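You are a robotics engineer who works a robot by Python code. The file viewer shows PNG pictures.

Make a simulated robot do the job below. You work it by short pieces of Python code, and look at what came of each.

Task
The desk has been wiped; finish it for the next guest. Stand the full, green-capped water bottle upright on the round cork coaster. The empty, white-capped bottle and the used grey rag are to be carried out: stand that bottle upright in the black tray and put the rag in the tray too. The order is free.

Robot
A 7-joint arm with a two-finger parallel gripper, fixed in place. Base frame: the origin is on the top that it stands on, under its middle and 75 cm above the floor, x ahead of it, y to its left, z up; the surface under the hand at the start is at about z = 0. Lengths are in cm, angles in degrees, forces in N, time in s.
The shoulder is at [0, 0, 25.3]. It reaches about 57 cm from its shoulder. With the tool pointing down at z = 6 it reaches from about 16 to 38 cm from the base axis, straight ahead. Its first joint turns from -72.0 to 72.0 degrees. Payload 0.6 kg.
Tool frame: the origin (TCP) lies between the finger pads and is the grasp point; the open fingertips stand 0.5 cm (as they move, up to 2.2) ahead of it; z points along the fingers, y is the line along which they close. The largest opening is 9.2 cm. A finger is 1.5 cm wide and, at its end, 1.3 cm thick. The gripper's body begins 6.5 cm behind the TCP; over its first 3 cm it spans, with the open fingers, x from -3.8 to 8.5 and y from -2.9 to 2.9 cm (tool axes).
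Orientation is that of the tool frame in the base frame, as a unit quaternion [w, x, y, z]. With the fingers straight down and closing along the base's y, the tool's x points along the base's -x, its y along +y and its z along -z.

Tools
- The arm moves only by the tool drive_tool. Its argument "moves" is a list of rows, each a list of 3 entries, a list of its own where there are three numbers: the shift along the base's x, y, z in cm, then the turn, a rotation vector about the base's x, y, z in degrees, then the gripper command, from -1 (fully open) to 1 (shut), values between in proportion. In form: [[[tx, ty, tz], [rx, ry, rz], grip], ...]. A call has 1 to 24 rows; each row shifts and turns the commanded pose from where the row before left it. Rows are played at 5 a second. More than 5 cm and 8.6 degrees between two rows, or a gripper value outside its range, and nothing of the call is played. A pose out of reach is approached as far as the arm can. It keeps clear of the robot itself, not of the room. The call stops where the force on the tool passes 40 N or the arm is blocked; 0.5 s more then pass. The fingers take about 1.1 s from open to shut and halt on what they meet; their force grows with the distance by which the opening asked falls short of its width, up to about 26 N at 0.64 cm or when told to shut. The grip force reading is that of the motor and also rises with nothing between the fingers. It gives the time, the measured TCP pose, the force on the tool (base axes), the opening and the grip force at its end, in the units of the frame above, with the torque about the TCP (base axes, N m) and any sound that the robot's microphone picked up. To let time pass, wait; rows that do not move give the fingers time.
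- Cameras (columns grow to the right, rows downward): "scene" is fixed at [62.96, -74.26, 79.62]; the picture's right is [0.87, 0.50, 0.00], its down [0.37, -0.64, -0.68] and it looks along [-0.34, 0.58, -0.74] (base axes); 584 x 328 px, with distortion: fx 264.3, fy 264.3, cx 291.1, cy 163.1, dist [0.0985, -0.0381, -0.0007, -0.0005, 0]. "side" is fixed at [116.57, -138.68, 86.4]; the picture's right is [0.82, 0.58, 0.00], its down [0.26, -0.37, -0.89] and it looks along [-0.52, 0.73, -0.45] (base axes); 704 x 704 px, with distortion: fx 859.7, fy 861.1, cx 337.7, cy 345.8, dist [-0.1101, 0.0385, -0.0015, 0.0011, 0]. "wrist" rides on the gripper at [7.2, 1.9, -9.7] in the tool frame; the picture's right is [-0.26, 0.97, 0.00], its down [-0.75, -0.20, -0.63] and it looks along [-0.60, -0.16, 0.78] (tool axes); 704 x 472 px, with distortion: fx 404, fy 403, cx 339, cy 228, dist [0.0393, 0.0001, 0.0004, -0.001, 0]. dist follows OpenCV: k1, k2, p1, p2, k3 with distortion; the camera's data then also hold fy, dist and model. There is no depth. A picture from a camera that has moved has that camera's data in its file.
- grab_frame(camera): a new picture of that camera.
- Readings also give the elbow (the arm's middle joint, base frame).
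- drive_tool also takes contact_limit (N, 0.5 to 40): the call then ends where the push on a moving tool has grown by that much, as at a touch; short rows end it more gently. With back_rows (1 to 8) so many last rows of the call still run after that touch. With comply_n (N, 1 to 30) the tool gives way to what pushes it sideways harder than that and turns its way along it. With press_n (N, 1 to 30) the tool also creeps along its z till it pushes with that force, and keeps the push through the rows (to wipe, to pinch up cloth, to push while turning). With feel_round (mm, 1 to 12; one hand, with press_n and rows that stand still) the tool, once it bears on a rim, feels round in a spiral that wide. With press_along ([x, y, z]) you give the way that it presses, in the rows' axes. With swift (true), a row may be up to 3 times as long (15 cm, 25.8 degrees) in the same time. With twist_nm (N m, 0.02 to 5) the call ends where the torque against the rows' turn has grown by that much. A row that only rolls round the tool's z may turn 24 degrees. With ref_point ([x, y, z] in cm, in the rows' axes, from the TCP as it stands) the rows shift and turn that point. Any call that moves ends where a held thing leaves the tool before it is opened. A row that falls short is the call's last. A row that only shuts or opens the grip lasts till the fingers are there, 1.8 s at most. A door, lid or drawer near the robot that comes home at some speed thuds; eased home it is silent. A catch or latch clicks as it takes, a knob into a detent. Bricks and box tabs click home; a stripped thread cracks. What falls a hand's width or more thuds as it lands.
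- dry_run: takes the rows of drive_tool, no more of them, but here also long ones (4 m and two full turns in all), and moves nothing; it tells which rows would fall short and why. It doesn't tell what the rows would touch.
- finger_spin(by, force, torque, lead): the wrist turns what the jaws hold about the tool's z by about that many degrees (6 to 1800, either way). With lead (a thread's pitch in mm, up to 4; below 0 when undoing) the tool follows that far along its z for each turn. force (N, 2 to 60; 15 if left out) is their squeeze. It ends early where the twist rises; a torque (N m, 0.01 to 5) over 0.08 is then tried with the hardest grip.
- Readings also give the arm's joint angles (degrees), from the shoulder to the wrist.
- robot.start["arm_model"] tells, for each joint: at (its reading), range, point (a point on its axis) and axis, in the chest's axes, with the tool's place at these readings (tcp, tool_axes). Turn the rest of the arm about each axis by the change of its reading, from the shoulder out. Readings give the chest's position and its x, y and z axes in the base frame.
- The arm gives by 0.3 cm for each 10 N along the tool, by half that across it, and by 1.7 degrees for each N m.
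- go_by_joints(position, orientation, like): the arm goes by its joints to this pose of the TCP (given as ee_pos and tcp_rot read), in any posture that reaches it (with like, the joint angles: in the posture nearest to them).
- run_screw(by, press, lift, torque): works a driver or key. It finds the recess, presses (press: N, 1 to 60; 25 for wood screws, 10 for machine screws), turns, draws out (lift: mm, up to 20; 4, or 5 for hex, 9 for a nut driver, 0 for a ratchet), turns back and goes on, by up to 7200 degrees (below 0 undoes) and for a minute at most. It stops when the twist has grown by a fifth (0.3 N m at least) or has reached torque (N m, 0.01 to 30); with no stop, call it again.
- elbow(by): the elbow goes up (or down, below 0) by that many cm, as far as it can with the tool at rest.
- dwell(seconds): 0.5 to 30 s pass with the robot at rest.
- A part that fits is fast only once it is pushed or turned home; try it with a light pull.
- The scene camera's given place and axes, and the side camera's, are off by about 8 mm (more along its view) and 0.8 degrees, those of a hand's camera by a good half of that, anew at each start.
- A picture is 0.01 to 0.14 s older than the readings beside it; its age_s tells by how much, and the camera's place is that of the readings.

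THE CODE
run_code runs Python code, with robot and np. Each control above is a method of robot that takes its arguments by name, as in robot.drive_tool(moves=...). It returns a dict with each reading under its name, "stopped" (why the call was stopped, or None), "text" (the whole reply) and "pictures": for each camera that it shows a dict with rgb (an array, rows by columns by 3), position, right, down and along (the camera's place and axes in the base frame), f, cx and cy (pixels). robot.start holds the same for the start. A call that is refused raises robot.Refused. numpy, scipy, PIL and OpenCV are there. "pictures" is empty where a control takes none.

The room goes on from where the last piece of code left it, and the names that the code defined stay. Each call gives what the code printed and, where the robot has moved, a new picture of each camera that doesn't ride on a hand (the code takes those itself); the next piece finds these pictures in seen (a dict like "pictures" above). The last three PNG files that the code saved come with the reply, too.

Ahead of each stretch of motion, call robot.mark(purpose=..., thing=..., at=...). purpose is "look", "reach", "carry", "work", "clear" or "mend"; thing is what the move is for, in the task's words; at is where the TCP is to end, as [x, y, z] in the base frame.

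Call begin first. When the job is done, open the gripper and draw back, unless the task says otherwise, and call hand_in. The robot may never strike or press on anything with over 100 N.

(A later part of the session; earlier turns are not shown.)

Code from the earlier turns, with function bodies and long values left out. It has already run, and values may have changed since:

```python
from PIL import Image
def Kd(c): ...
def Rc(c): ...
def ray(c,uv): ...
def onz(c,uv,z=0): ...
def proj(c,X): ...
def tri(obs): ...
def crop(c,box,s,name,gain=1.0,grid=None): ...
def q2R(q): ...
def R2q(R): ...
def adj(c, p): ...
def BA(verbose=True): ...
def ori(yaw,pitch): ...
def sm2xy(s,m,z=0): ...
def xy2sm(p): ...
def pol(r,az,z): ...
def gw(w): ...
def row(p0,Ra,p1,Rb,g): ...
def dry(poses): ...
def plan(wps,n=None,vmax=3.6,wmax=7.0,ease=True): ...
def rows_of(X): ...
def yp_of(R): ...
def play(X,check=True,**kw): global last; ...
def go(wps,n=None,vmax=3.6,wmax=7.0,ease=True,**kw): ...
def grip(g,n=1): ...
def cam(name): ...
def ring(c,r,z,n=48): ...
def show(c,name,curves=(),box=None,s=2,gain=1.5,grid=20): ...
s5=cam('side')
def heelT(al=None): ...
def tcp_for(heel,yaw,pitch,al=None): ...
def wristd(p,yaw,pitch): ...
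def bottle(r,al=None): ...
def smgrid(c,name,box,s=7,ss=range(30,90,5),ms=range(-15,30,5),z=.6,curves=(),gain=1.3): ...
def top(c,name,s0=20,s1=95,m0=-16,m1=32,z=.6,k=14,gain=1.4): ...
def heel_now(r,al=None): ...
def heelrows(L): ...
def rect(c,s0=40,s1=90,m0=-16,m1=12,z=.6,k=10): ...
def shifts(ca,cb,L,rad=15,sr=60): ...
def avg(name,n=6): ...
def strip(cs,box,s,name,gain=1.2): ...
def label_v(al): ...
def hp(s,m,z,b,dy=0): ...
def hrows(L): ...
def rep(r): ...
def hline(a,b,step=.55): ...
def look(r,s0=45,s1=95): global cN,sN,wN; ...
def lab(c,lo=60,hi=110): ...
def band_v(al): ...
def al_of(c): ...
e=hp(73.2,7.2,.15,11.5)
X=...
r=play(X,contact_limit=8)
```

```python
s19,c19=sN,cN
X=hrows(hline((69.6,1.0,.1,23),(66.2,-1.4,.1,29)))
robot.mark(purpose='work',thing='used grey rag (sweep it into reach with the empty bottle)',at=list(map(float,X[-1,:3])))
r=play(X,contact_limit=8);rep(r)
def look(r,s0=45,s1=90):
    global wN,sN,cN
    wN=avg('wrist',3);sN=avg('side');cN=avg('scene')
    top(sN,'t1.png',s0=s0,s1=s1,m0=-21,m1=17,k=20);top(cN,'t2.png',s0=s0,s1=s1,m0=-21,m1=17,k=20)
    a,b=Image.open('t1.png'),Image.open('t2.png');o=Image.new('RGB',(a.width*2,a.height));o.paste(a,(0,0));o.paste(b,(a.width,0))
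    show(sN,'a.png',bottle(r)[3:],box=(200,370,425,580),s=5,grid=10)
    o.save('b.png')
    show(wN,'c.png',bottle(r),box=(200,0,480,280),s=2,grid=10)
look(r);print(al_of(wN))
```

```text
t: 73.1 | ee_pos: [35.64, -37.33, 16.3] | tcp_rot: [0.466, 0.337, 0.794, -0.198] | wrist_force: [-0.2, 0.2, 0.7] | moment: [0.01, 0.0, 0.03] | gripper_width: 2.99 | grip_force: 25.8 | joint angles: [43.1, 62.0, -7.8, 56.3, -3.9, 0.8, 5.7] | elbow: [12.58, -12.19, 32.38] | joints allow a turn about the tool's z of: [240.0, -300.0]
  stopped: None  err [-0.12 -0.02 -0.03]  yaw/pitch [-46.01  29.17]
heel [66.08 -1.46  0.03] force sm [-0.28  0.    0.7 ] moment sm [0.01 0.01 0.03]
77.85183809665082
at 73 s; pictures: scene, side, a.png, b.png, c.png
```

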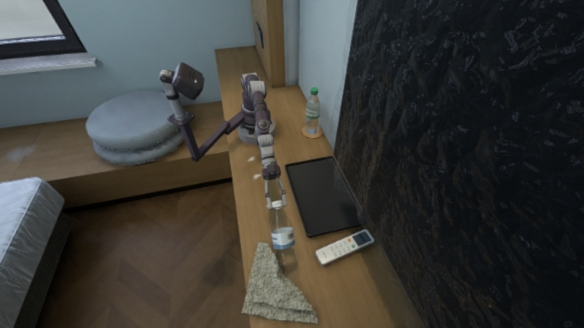

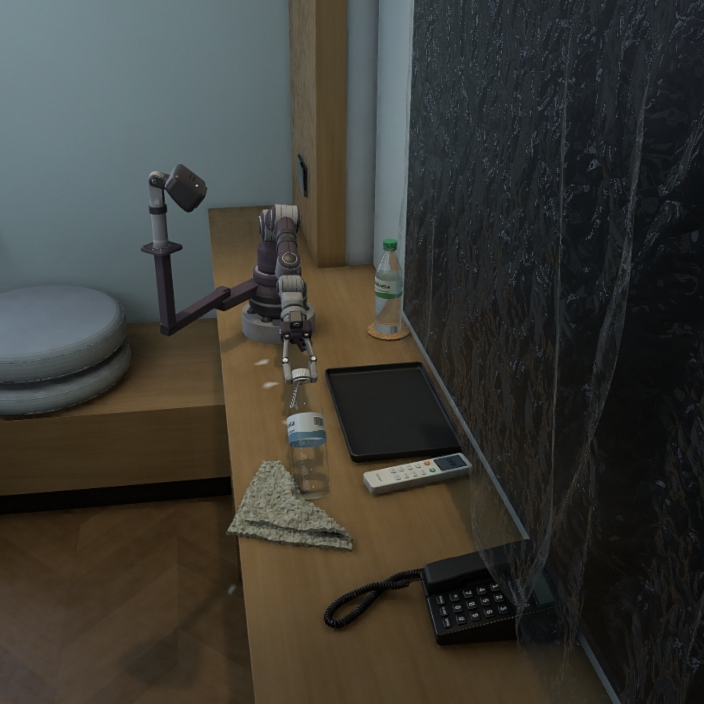

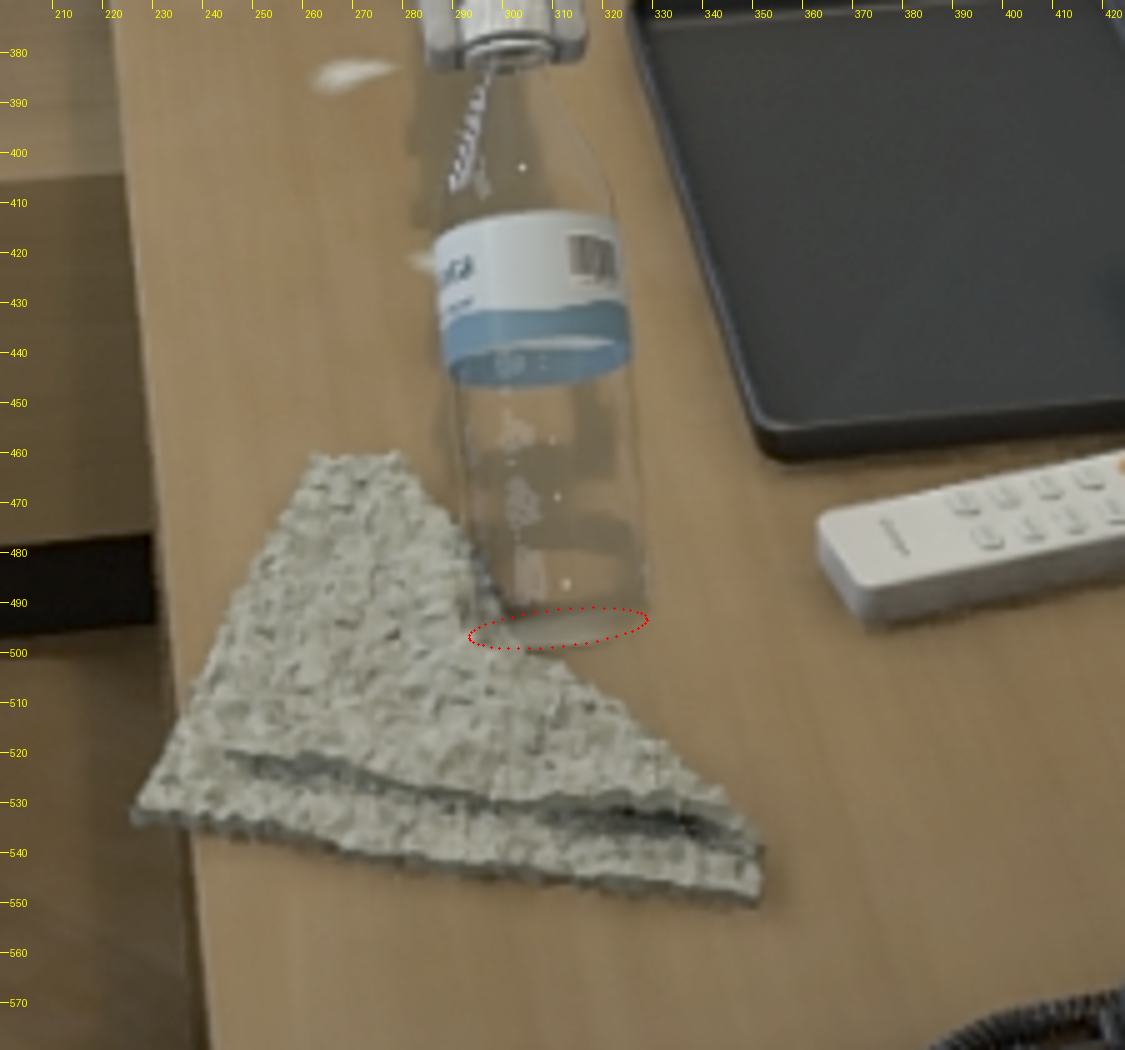

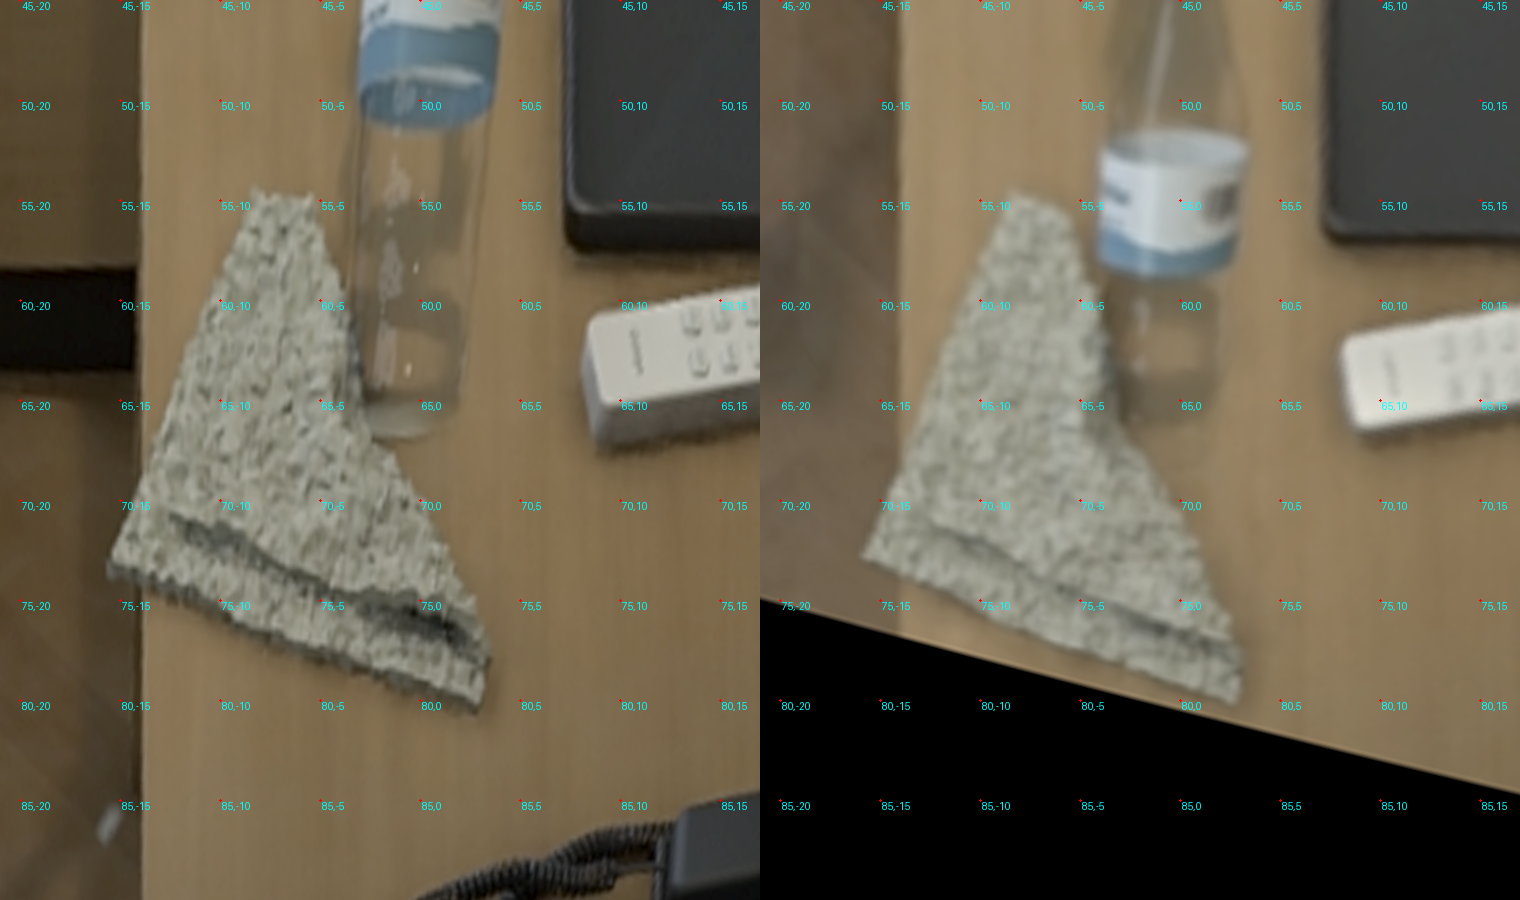

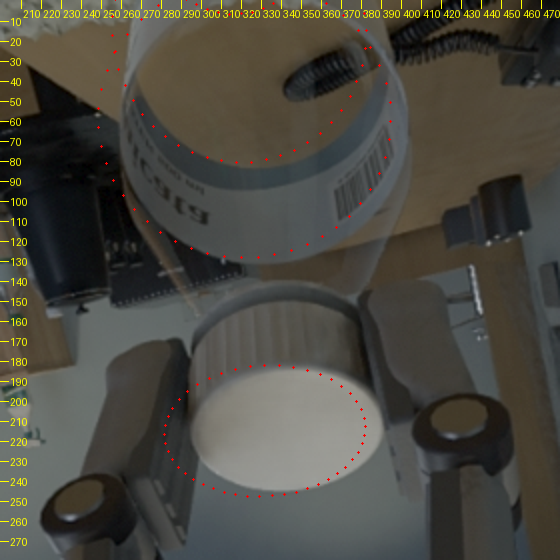

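```python
s20,c20=sN,cN
e=hp(72.75,-11.7,.4,8.5);print(wristd(*e[:3]))
robot.mark(purpose='reach',thing='used grey rag (its far edge, with the base of the empty bottle)',at=list(map(float,e[0])))
r=go([hp(66.7,-1.0,2.8,28),hp(70,-6.5,3.8,18),hp(72.7,-11.6,1.3,8.5)],n=11)
assert not r['stopped']
X=hrows([(72.75,-11.7,.8,8.5),(72.75,-11.7,.45,8.5),(72.82,-11.3,.38,8.5),(72.8,-10.9,.38,8.5),(72.55,-10.5,.38,9.3)]+hline((72.55,-10.5,.38,9.3),(69.5,-7.5,.38,18)))
print([round(wristd(x[:3],x[3],x[4]),2) for x in X])
robot.mark(purpose='work',thing='used grey rag (sweep it into reach with the empty bottle)',at=list(map(float,X[-1,:3])))
r=play(X,contact_limit=8);rep(r)
look(r);print(al_of(wN))
```

```text
38.16076781783064
t: 75.7 | ee_pos: [31.86, -43.97, 11.4] | tcp_rot: [0.579, 0.344, 0.677, -0.298] | wrist_force: [-0.1, 0.1, -0.8] | moment: [0.05, -0.03, 0.01] | gripper_width: 2.99 | grip_force: 26.2 | joint angles: [51.5, 91.4, -7.5, 31.6, 1.7, -23.9, 8.3] | elbow: [11.59, -15.02, 22.58] | joints allow a turn about the tool's z of: [310.0, -310.0]
  stopped: None  err [-0.02  0.01 -0.01]  yaw/pitch [-54.12   8.77]
[np.float64(38.04), np.float64(38.14), np.float64(38.17), np.float64(38.1), np.float64(37.82), np.float64(37.44), np.float64(37.1), np.float64(36.77), np.float64(36.48), np.float64(36.21), np.float64(35.97), np.float64(35.76), np.float64(35.57)]
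t: 79.0 | ee_pos: [32.9, -41.0, 13.53] | tcp_rot: [0.531, 0.347, 0.73, -0.253] | wrist_force: [-0.3, 0.7, -0.1] | moment: [-0.04, -0.02, -0.02] | gripper_width: 2.99 | grip_force: 26.1 | joint angles: [47.5, 71.7, -8.5, 56.8, -1.9, -20.4, 7.2] | elbow: [12.43, -14.19, 29.23] | joints allow a turn about the tool's z of: [210.0, -300.0]
  stopped: None  err [-0.05 -0.08 -0.01]  yaw/pitch [-50.88  17.91]
heel [69.55 -7.52  0.4 ] force sm [-0.71  0.28 -0.1 ] moment sm [-0.01 -0.04 -0.02]
77.83834844489299
at 79 s; pictures: scene, side, a.png, b.png, c.png
```

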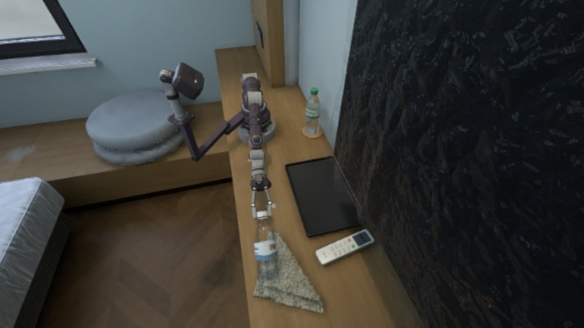

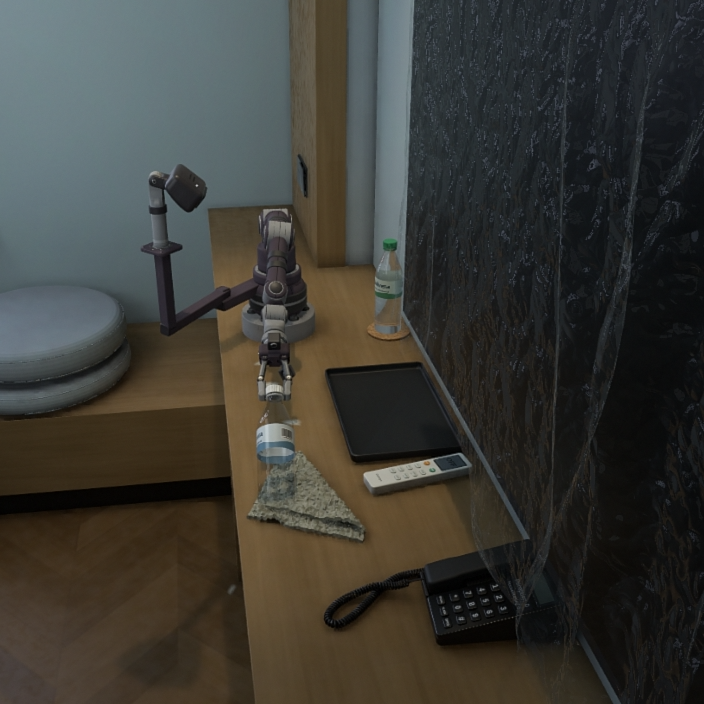

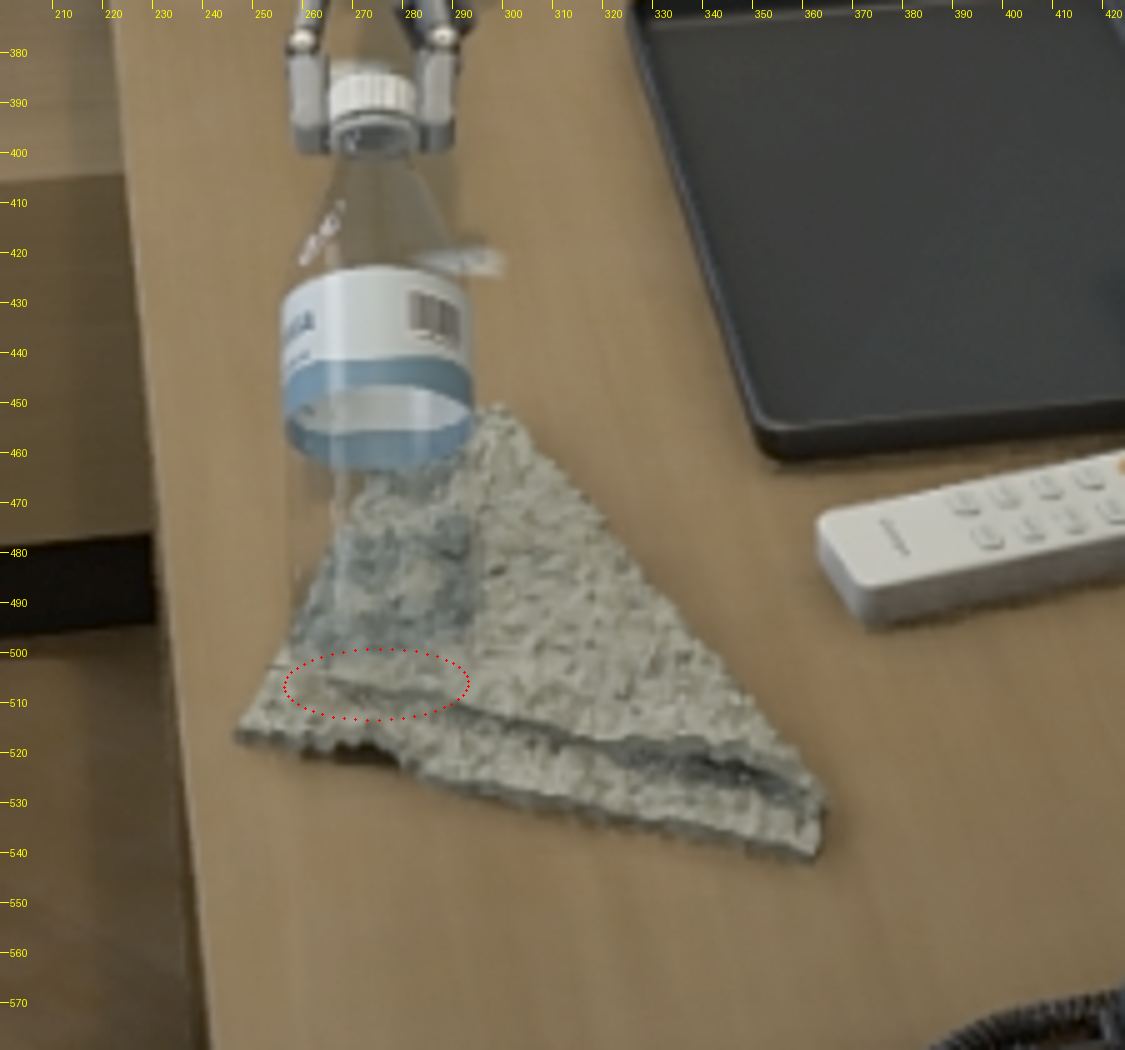

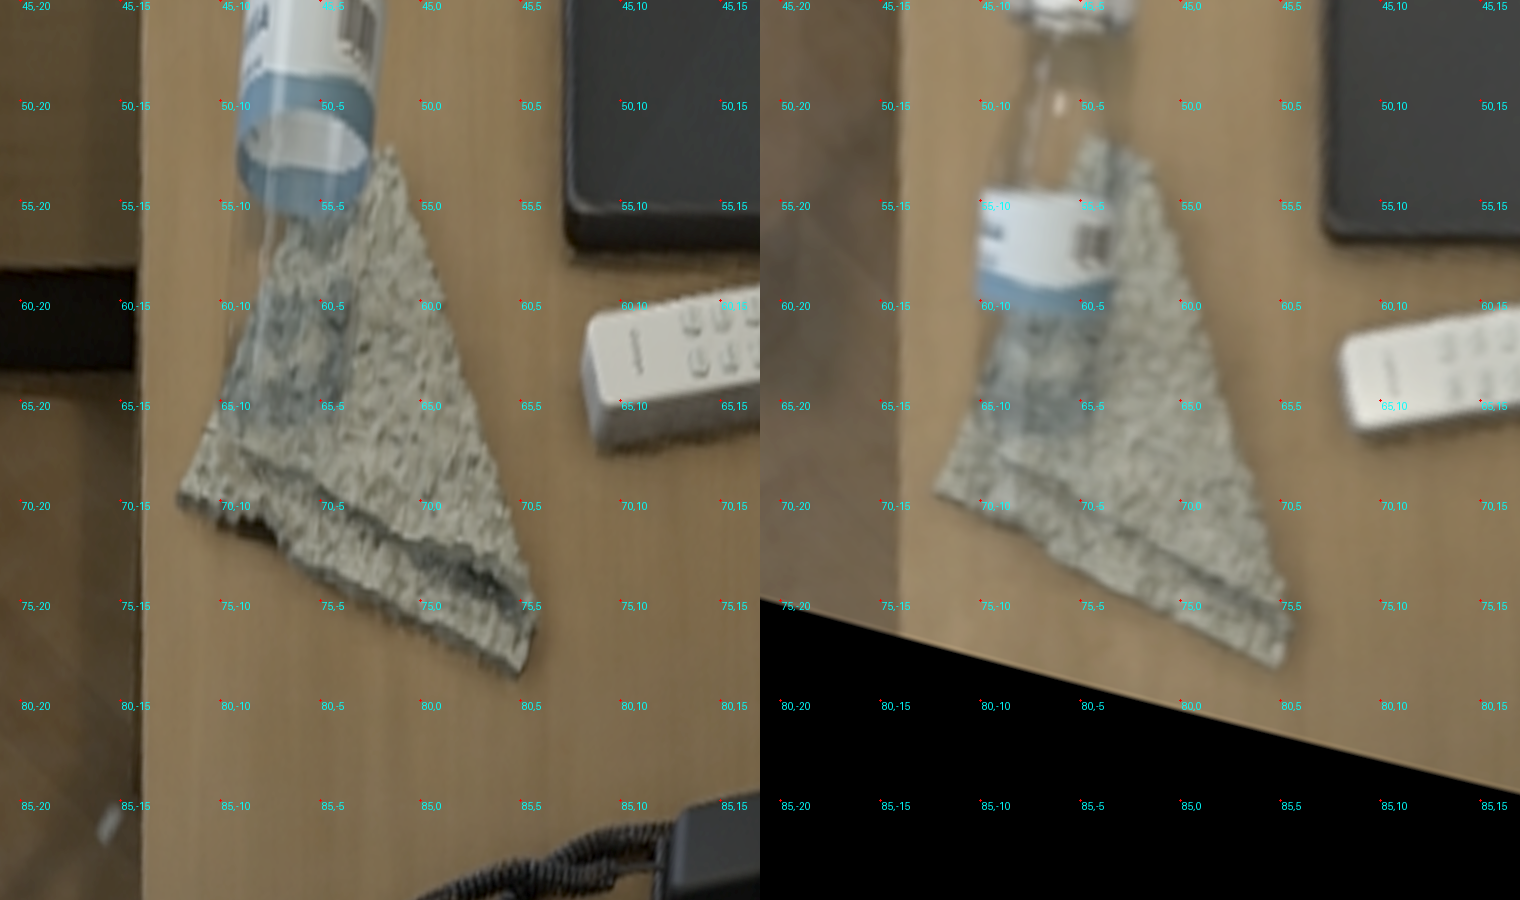

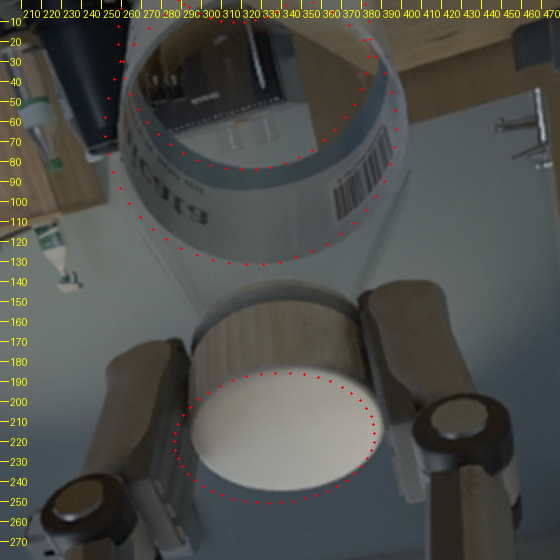

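```python
s21,c21=sN,cN
e=hp(72.8,-3.5,.38,16.5);print(wristd(*e[:3]))
robot.mark(purpose='reach',thing='used grey rag (its far edge, with the base of the empty bottle)',at=list(map(float,e[0])))
r=go([hp(70.1,-7.2,1.7,18),hp(72.4,-4.3,1.9,16.5),hp(72.8,-3.5,.7,16.5)],n=7)
assert not r['stopped']
X=hrows([(72.7,-3.5,.4,16.8)]+hline((72.7,-3.5,.38,16.8),(66.5,-3.2,.38,29)))
print([round(wristd(x[:3],x[3],x[4]),2) for x in X])
robot.mark(purpose='work',thing='used grey rag (sweep it into reach with the empty bottle)',at=list(map(float,X[-1,:3])))
r=play(X,contact_limit=8);rep(r)
look(r,40,85);print(al_of(wN))
```

```text
38.19052449502204
t: 80.9 | ee_pos: [37.07, -40.69, 13.58] | tcp_rot: [0.546, 0.322, 0.734, -0.244] | wrist_force: [-1.0, -0.6, -1.1] | moment: [0.03, 0.02, 0.03] | gripper_width: 2.99 | grip_force: 25.5 | joint angles: [46.0, 86.8, -7.6, 26.4, -0.8, -6.6, 7.2] | elbow: [13.0, -13.65, 24.02] | joints allow a turn about the tool's z of: [320.0, -320.0]
  stopped: None  err [-0.03  0.15  0.18]  yaw/pitch [-47.65  16.54]
[np.float64(38.15), np.float64(37.86), np.float64(37.58), np.float64(37.33), np.float64(37.1), np.float64(36.88), np.float64(36.69), np.float64(36.52), np.float64(36.37), np.float64(36.23), np.float64(36.12), np.float64(36.02), np.float64(35.95)]
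t: 84.0 | ee_pos: [35.07, -38.55, 16.6] | tcp_rot: [0.465, 0.347, 0.788, -0.206] | wrist_force: [-0.3, 0.5, 0.3] | moment: [-0.02, -0.06, 0.01] | gripper_width: 2.99 | grip_force: 25.8 | joint angles: [44.5, 63.5, -8.4, 52.7, -4.1, 2.7, 6.4] | elbow: [12.84, -12.82, 31.86] | joints allow a turn about the tool's z of: [300.0, -300.0]
  stopped: None  err [ 0.08 -0.03 -0.01]  yaw/pitch [-47.6   28.86]
heel [66.62 -3.15  0.41] force sm [-0.57  0.14  0.3 ] moment sm [ 0.03 -0.06  0.01]
77.82614535402466
at 84 s; pictures: scene, side, a.png, b.png, c.png
```

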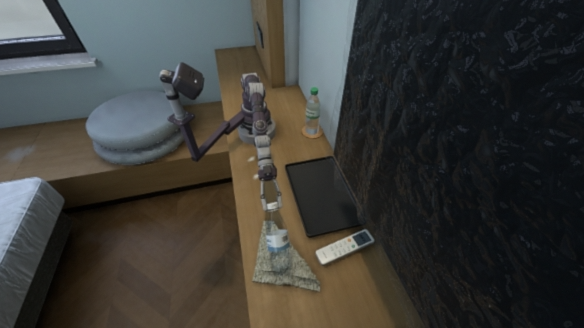

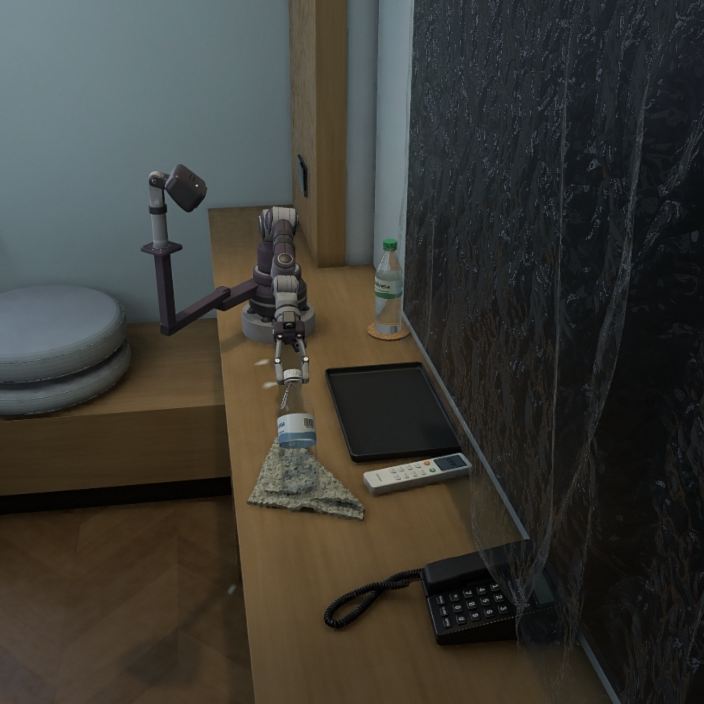

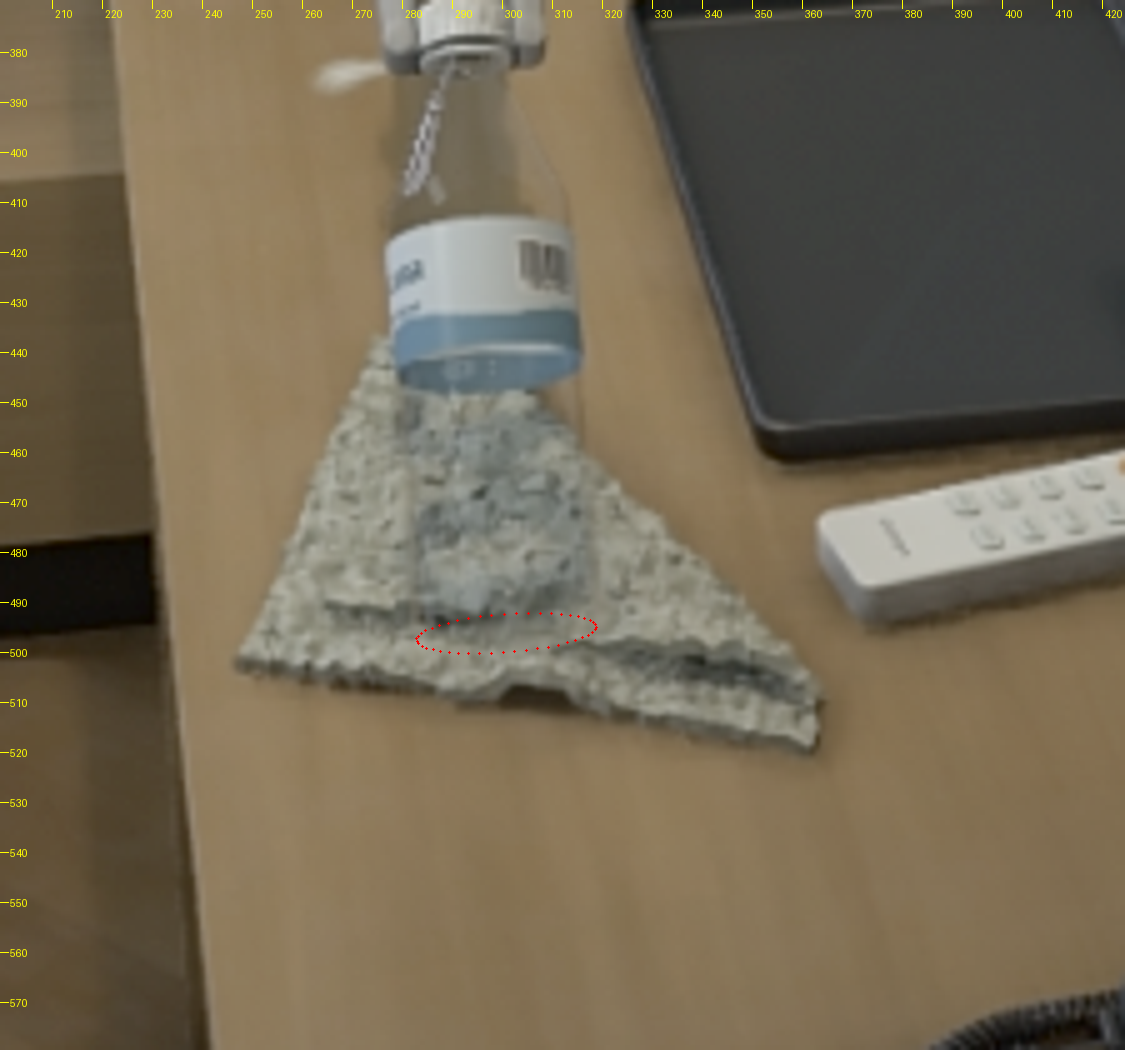

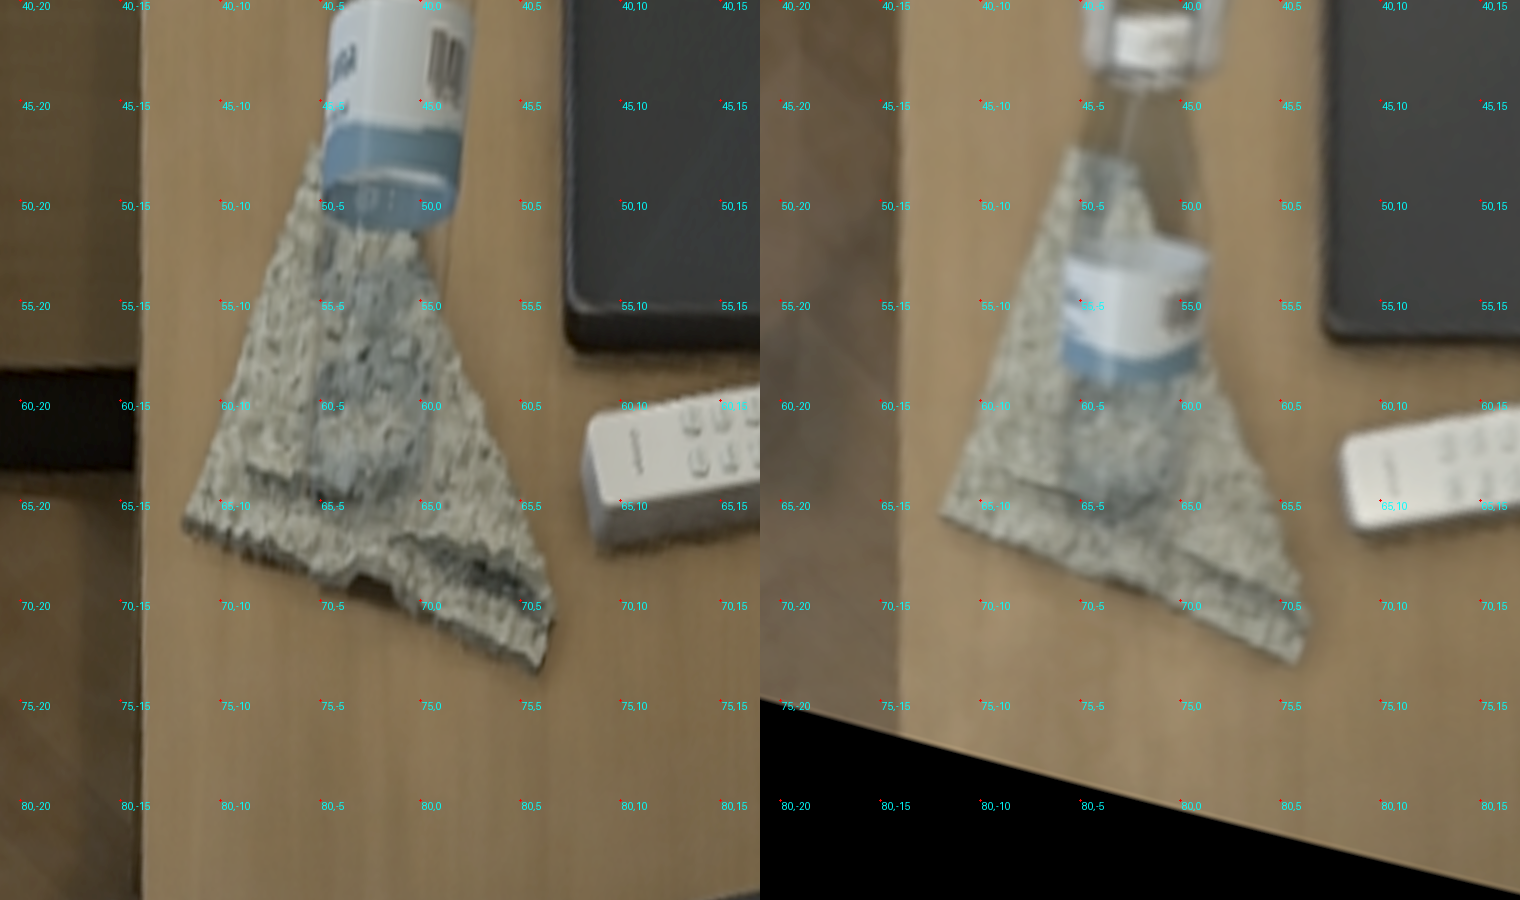

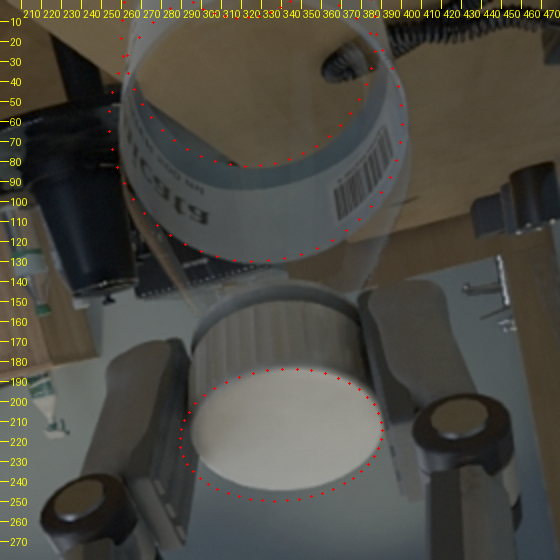

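```python
s22,c22=sN,cN
X=hrows(hline((66.5,-3.2,.38,29),(57.5,-3.9,.38,38),.6))
robot.mark(purpose='work',thing='used grey rag (sweep it into reach with the empty bottle)',at=list(map(float,X[-1,:3])))
r=play(X,contact_limit=8);rep(r)
look(r,30,75);print(al_of(wN))
```

```text
t: 87.9 | ee_pos: [30.18, -34.49, 18.9] | tcp_rot: [0.4, 0.369, 0.819, -0.181] | wrist_force: [0.3, 0.1, -0.2] | moment: [-0.02, 0.0, 0.01] | gripper_width: 2.99 | grip_force: 26.3 | joint angles: [43.2, 40.8, -10.2, 81.6, -5.9, 5.5, 4.4] | elbow: [9.96, -9.75, 38.2] | joints allow a turn about the tool's z of: [190.0, -260.0]
  stopped: None  err [0.05 0.02 0.22]  yaw/pitch [-48.54  37.91]
heel [57.56 -3.8   0.61] force sm [ 0.14  0.28 -0.2 ] moment sm [-0.01 -0.01  0.01]
77.77050503000501
at 88 s; pictures: scene, side, a.png, b.png, c.png
```

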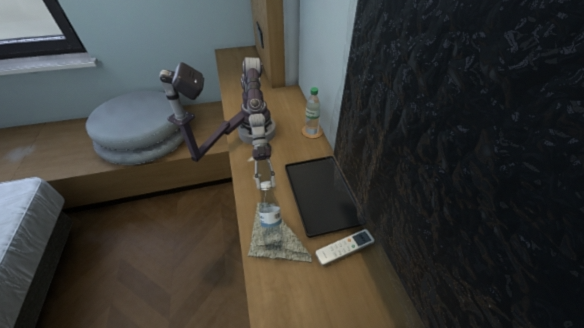

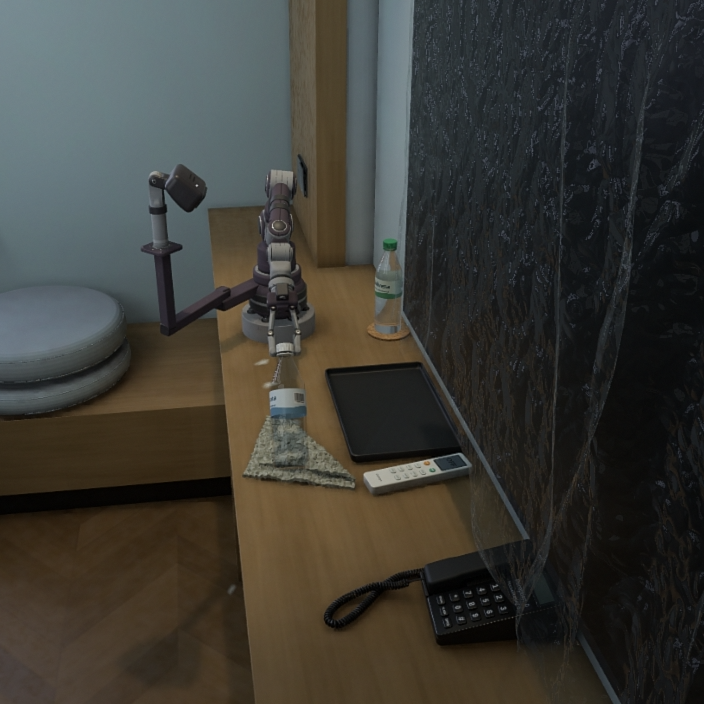

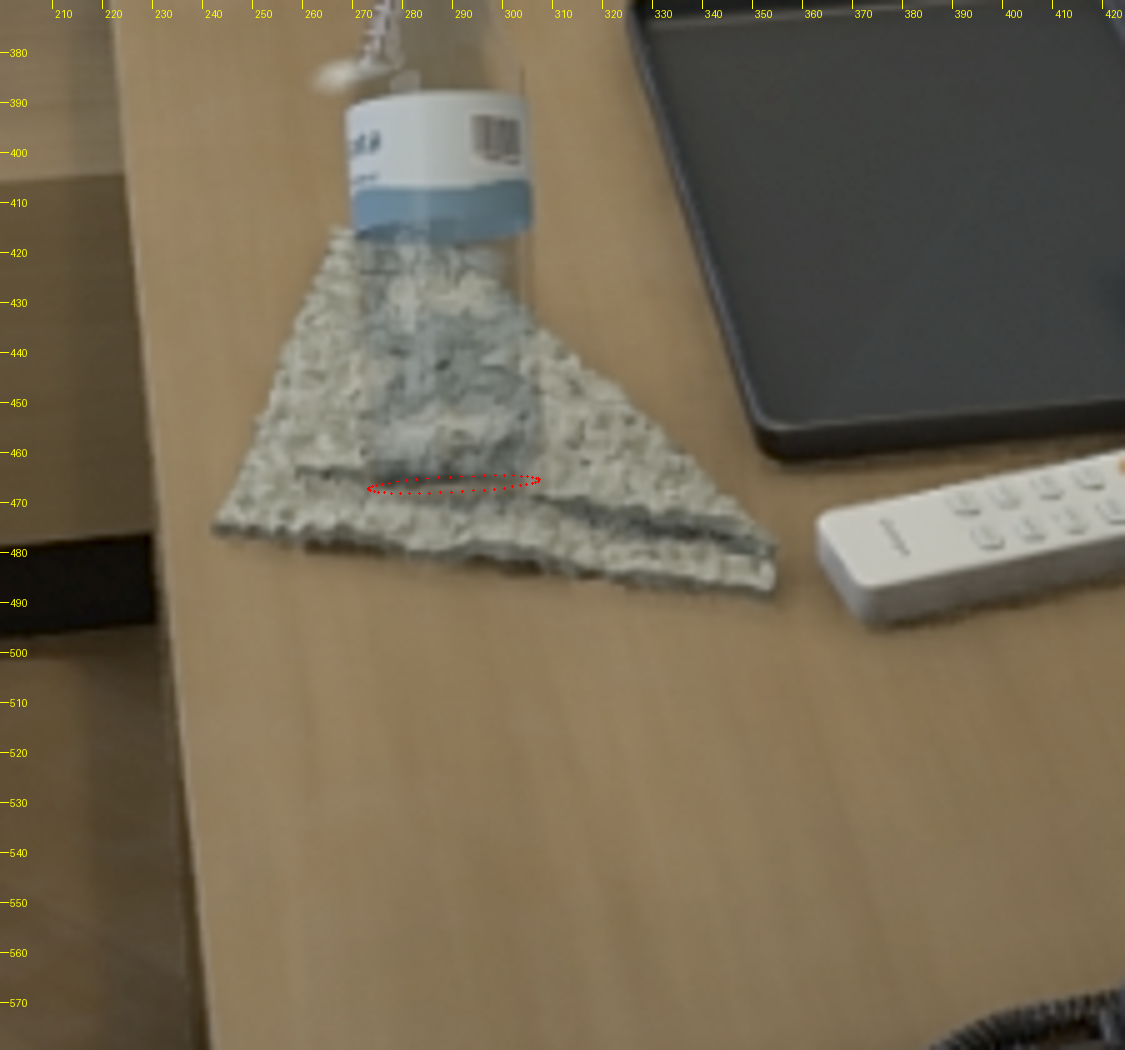

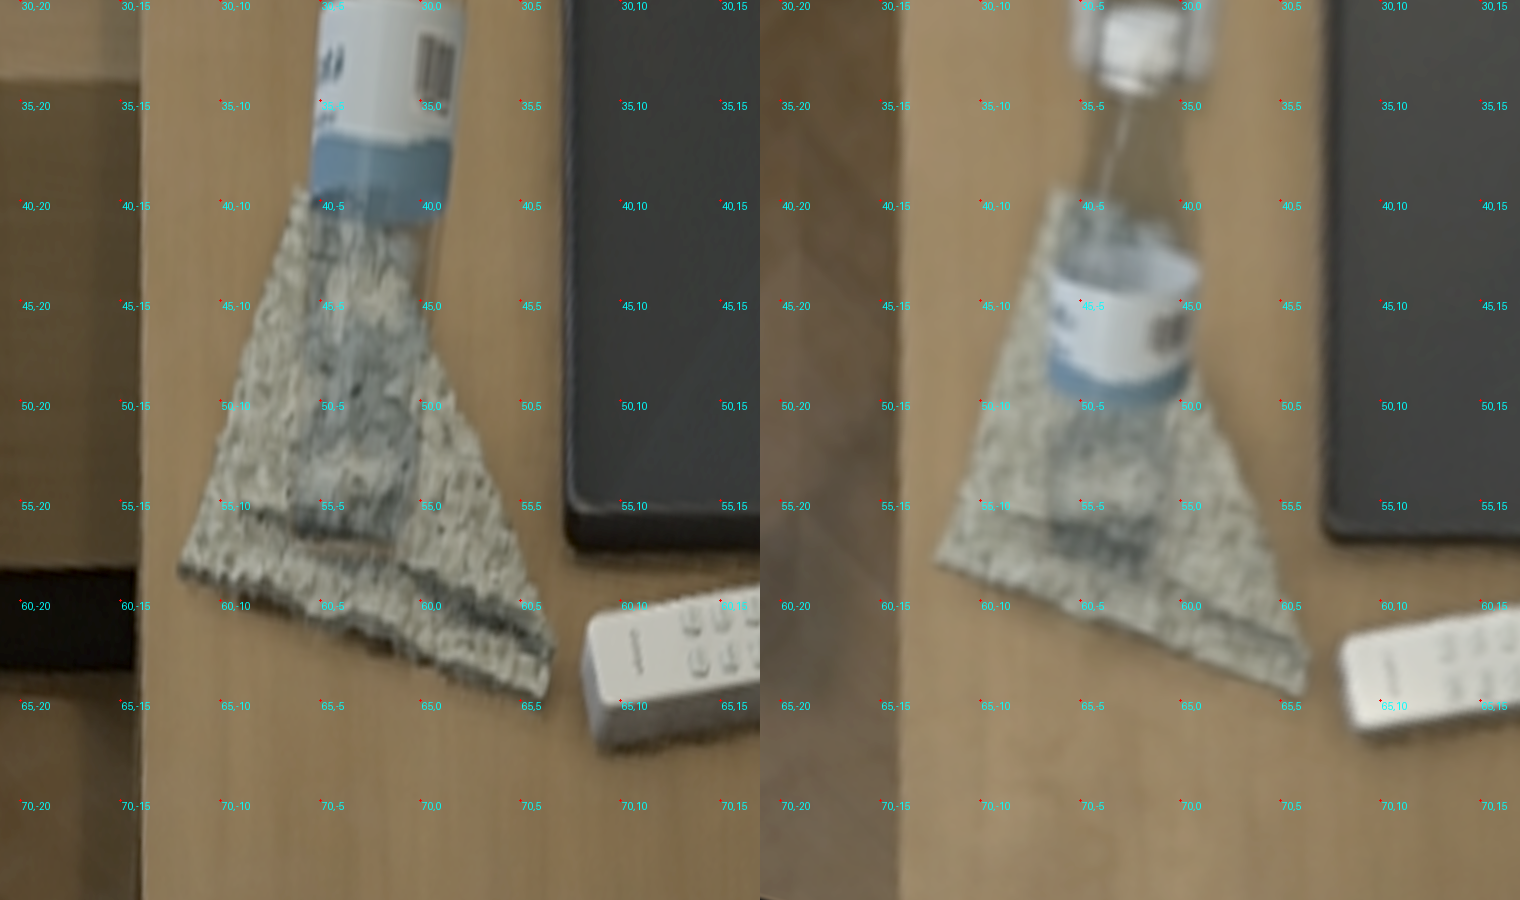

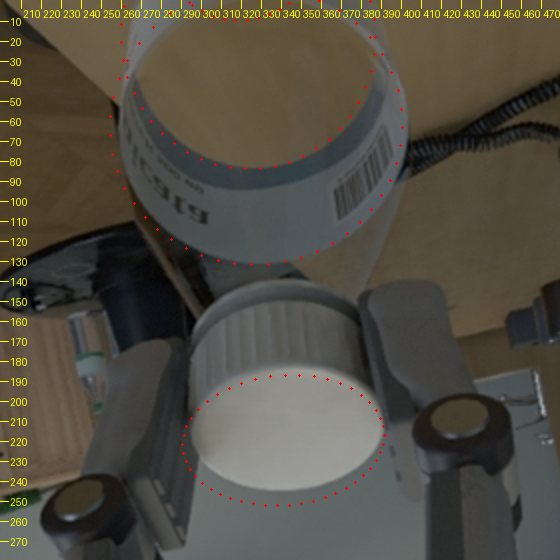

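```python
s23,c23=sN,cN
X=hrows([(57.2,-3.92,.25,38.3)]+hline((57.2,-3.92,.25,38.3),(48.0,-4.3,.25,47),.6))
robot.mark(purpose='work',thing='used grey rag (sweep it into reach with the empty bottle)',at=list(map(float,X[-1,:3])))
r=play(X,contact_limit=8);rep(r)
look(r,22,67);print(al_of(wN))
```

```text
t: 91.8 | ee_pos: [25.22, -30.23, 20.23] | tcp_rot: [0.335, 0.391, 0.843, -0.155] | wrist_force: [0.4, -0.9, -0.3] | moment: [-0.04, -0.07, 0.01] | gripper_width: 2.99 | grip_force: 26.1 | joint angles: [41.9, 23.5, -11.9, 99.1, -5.7, 14.3, 2.4] | elbow: [6.99, -6.87, 41.92] | joints allow a turn about the tool's z of: [170.0, -180.0]
  stopped: None  err [-0.03 -0.01  0.05]  yaw/pitch [-49.75  46.67]
heel [48.1  -4.27  0.35] force sm [ 0.92 -0.35 -0.3 ] moment sm [ 0.02 -0.08  0.01]
77.86615011113969
at 92 s; pictures: scene, side, a.png, b.png, c.png
```

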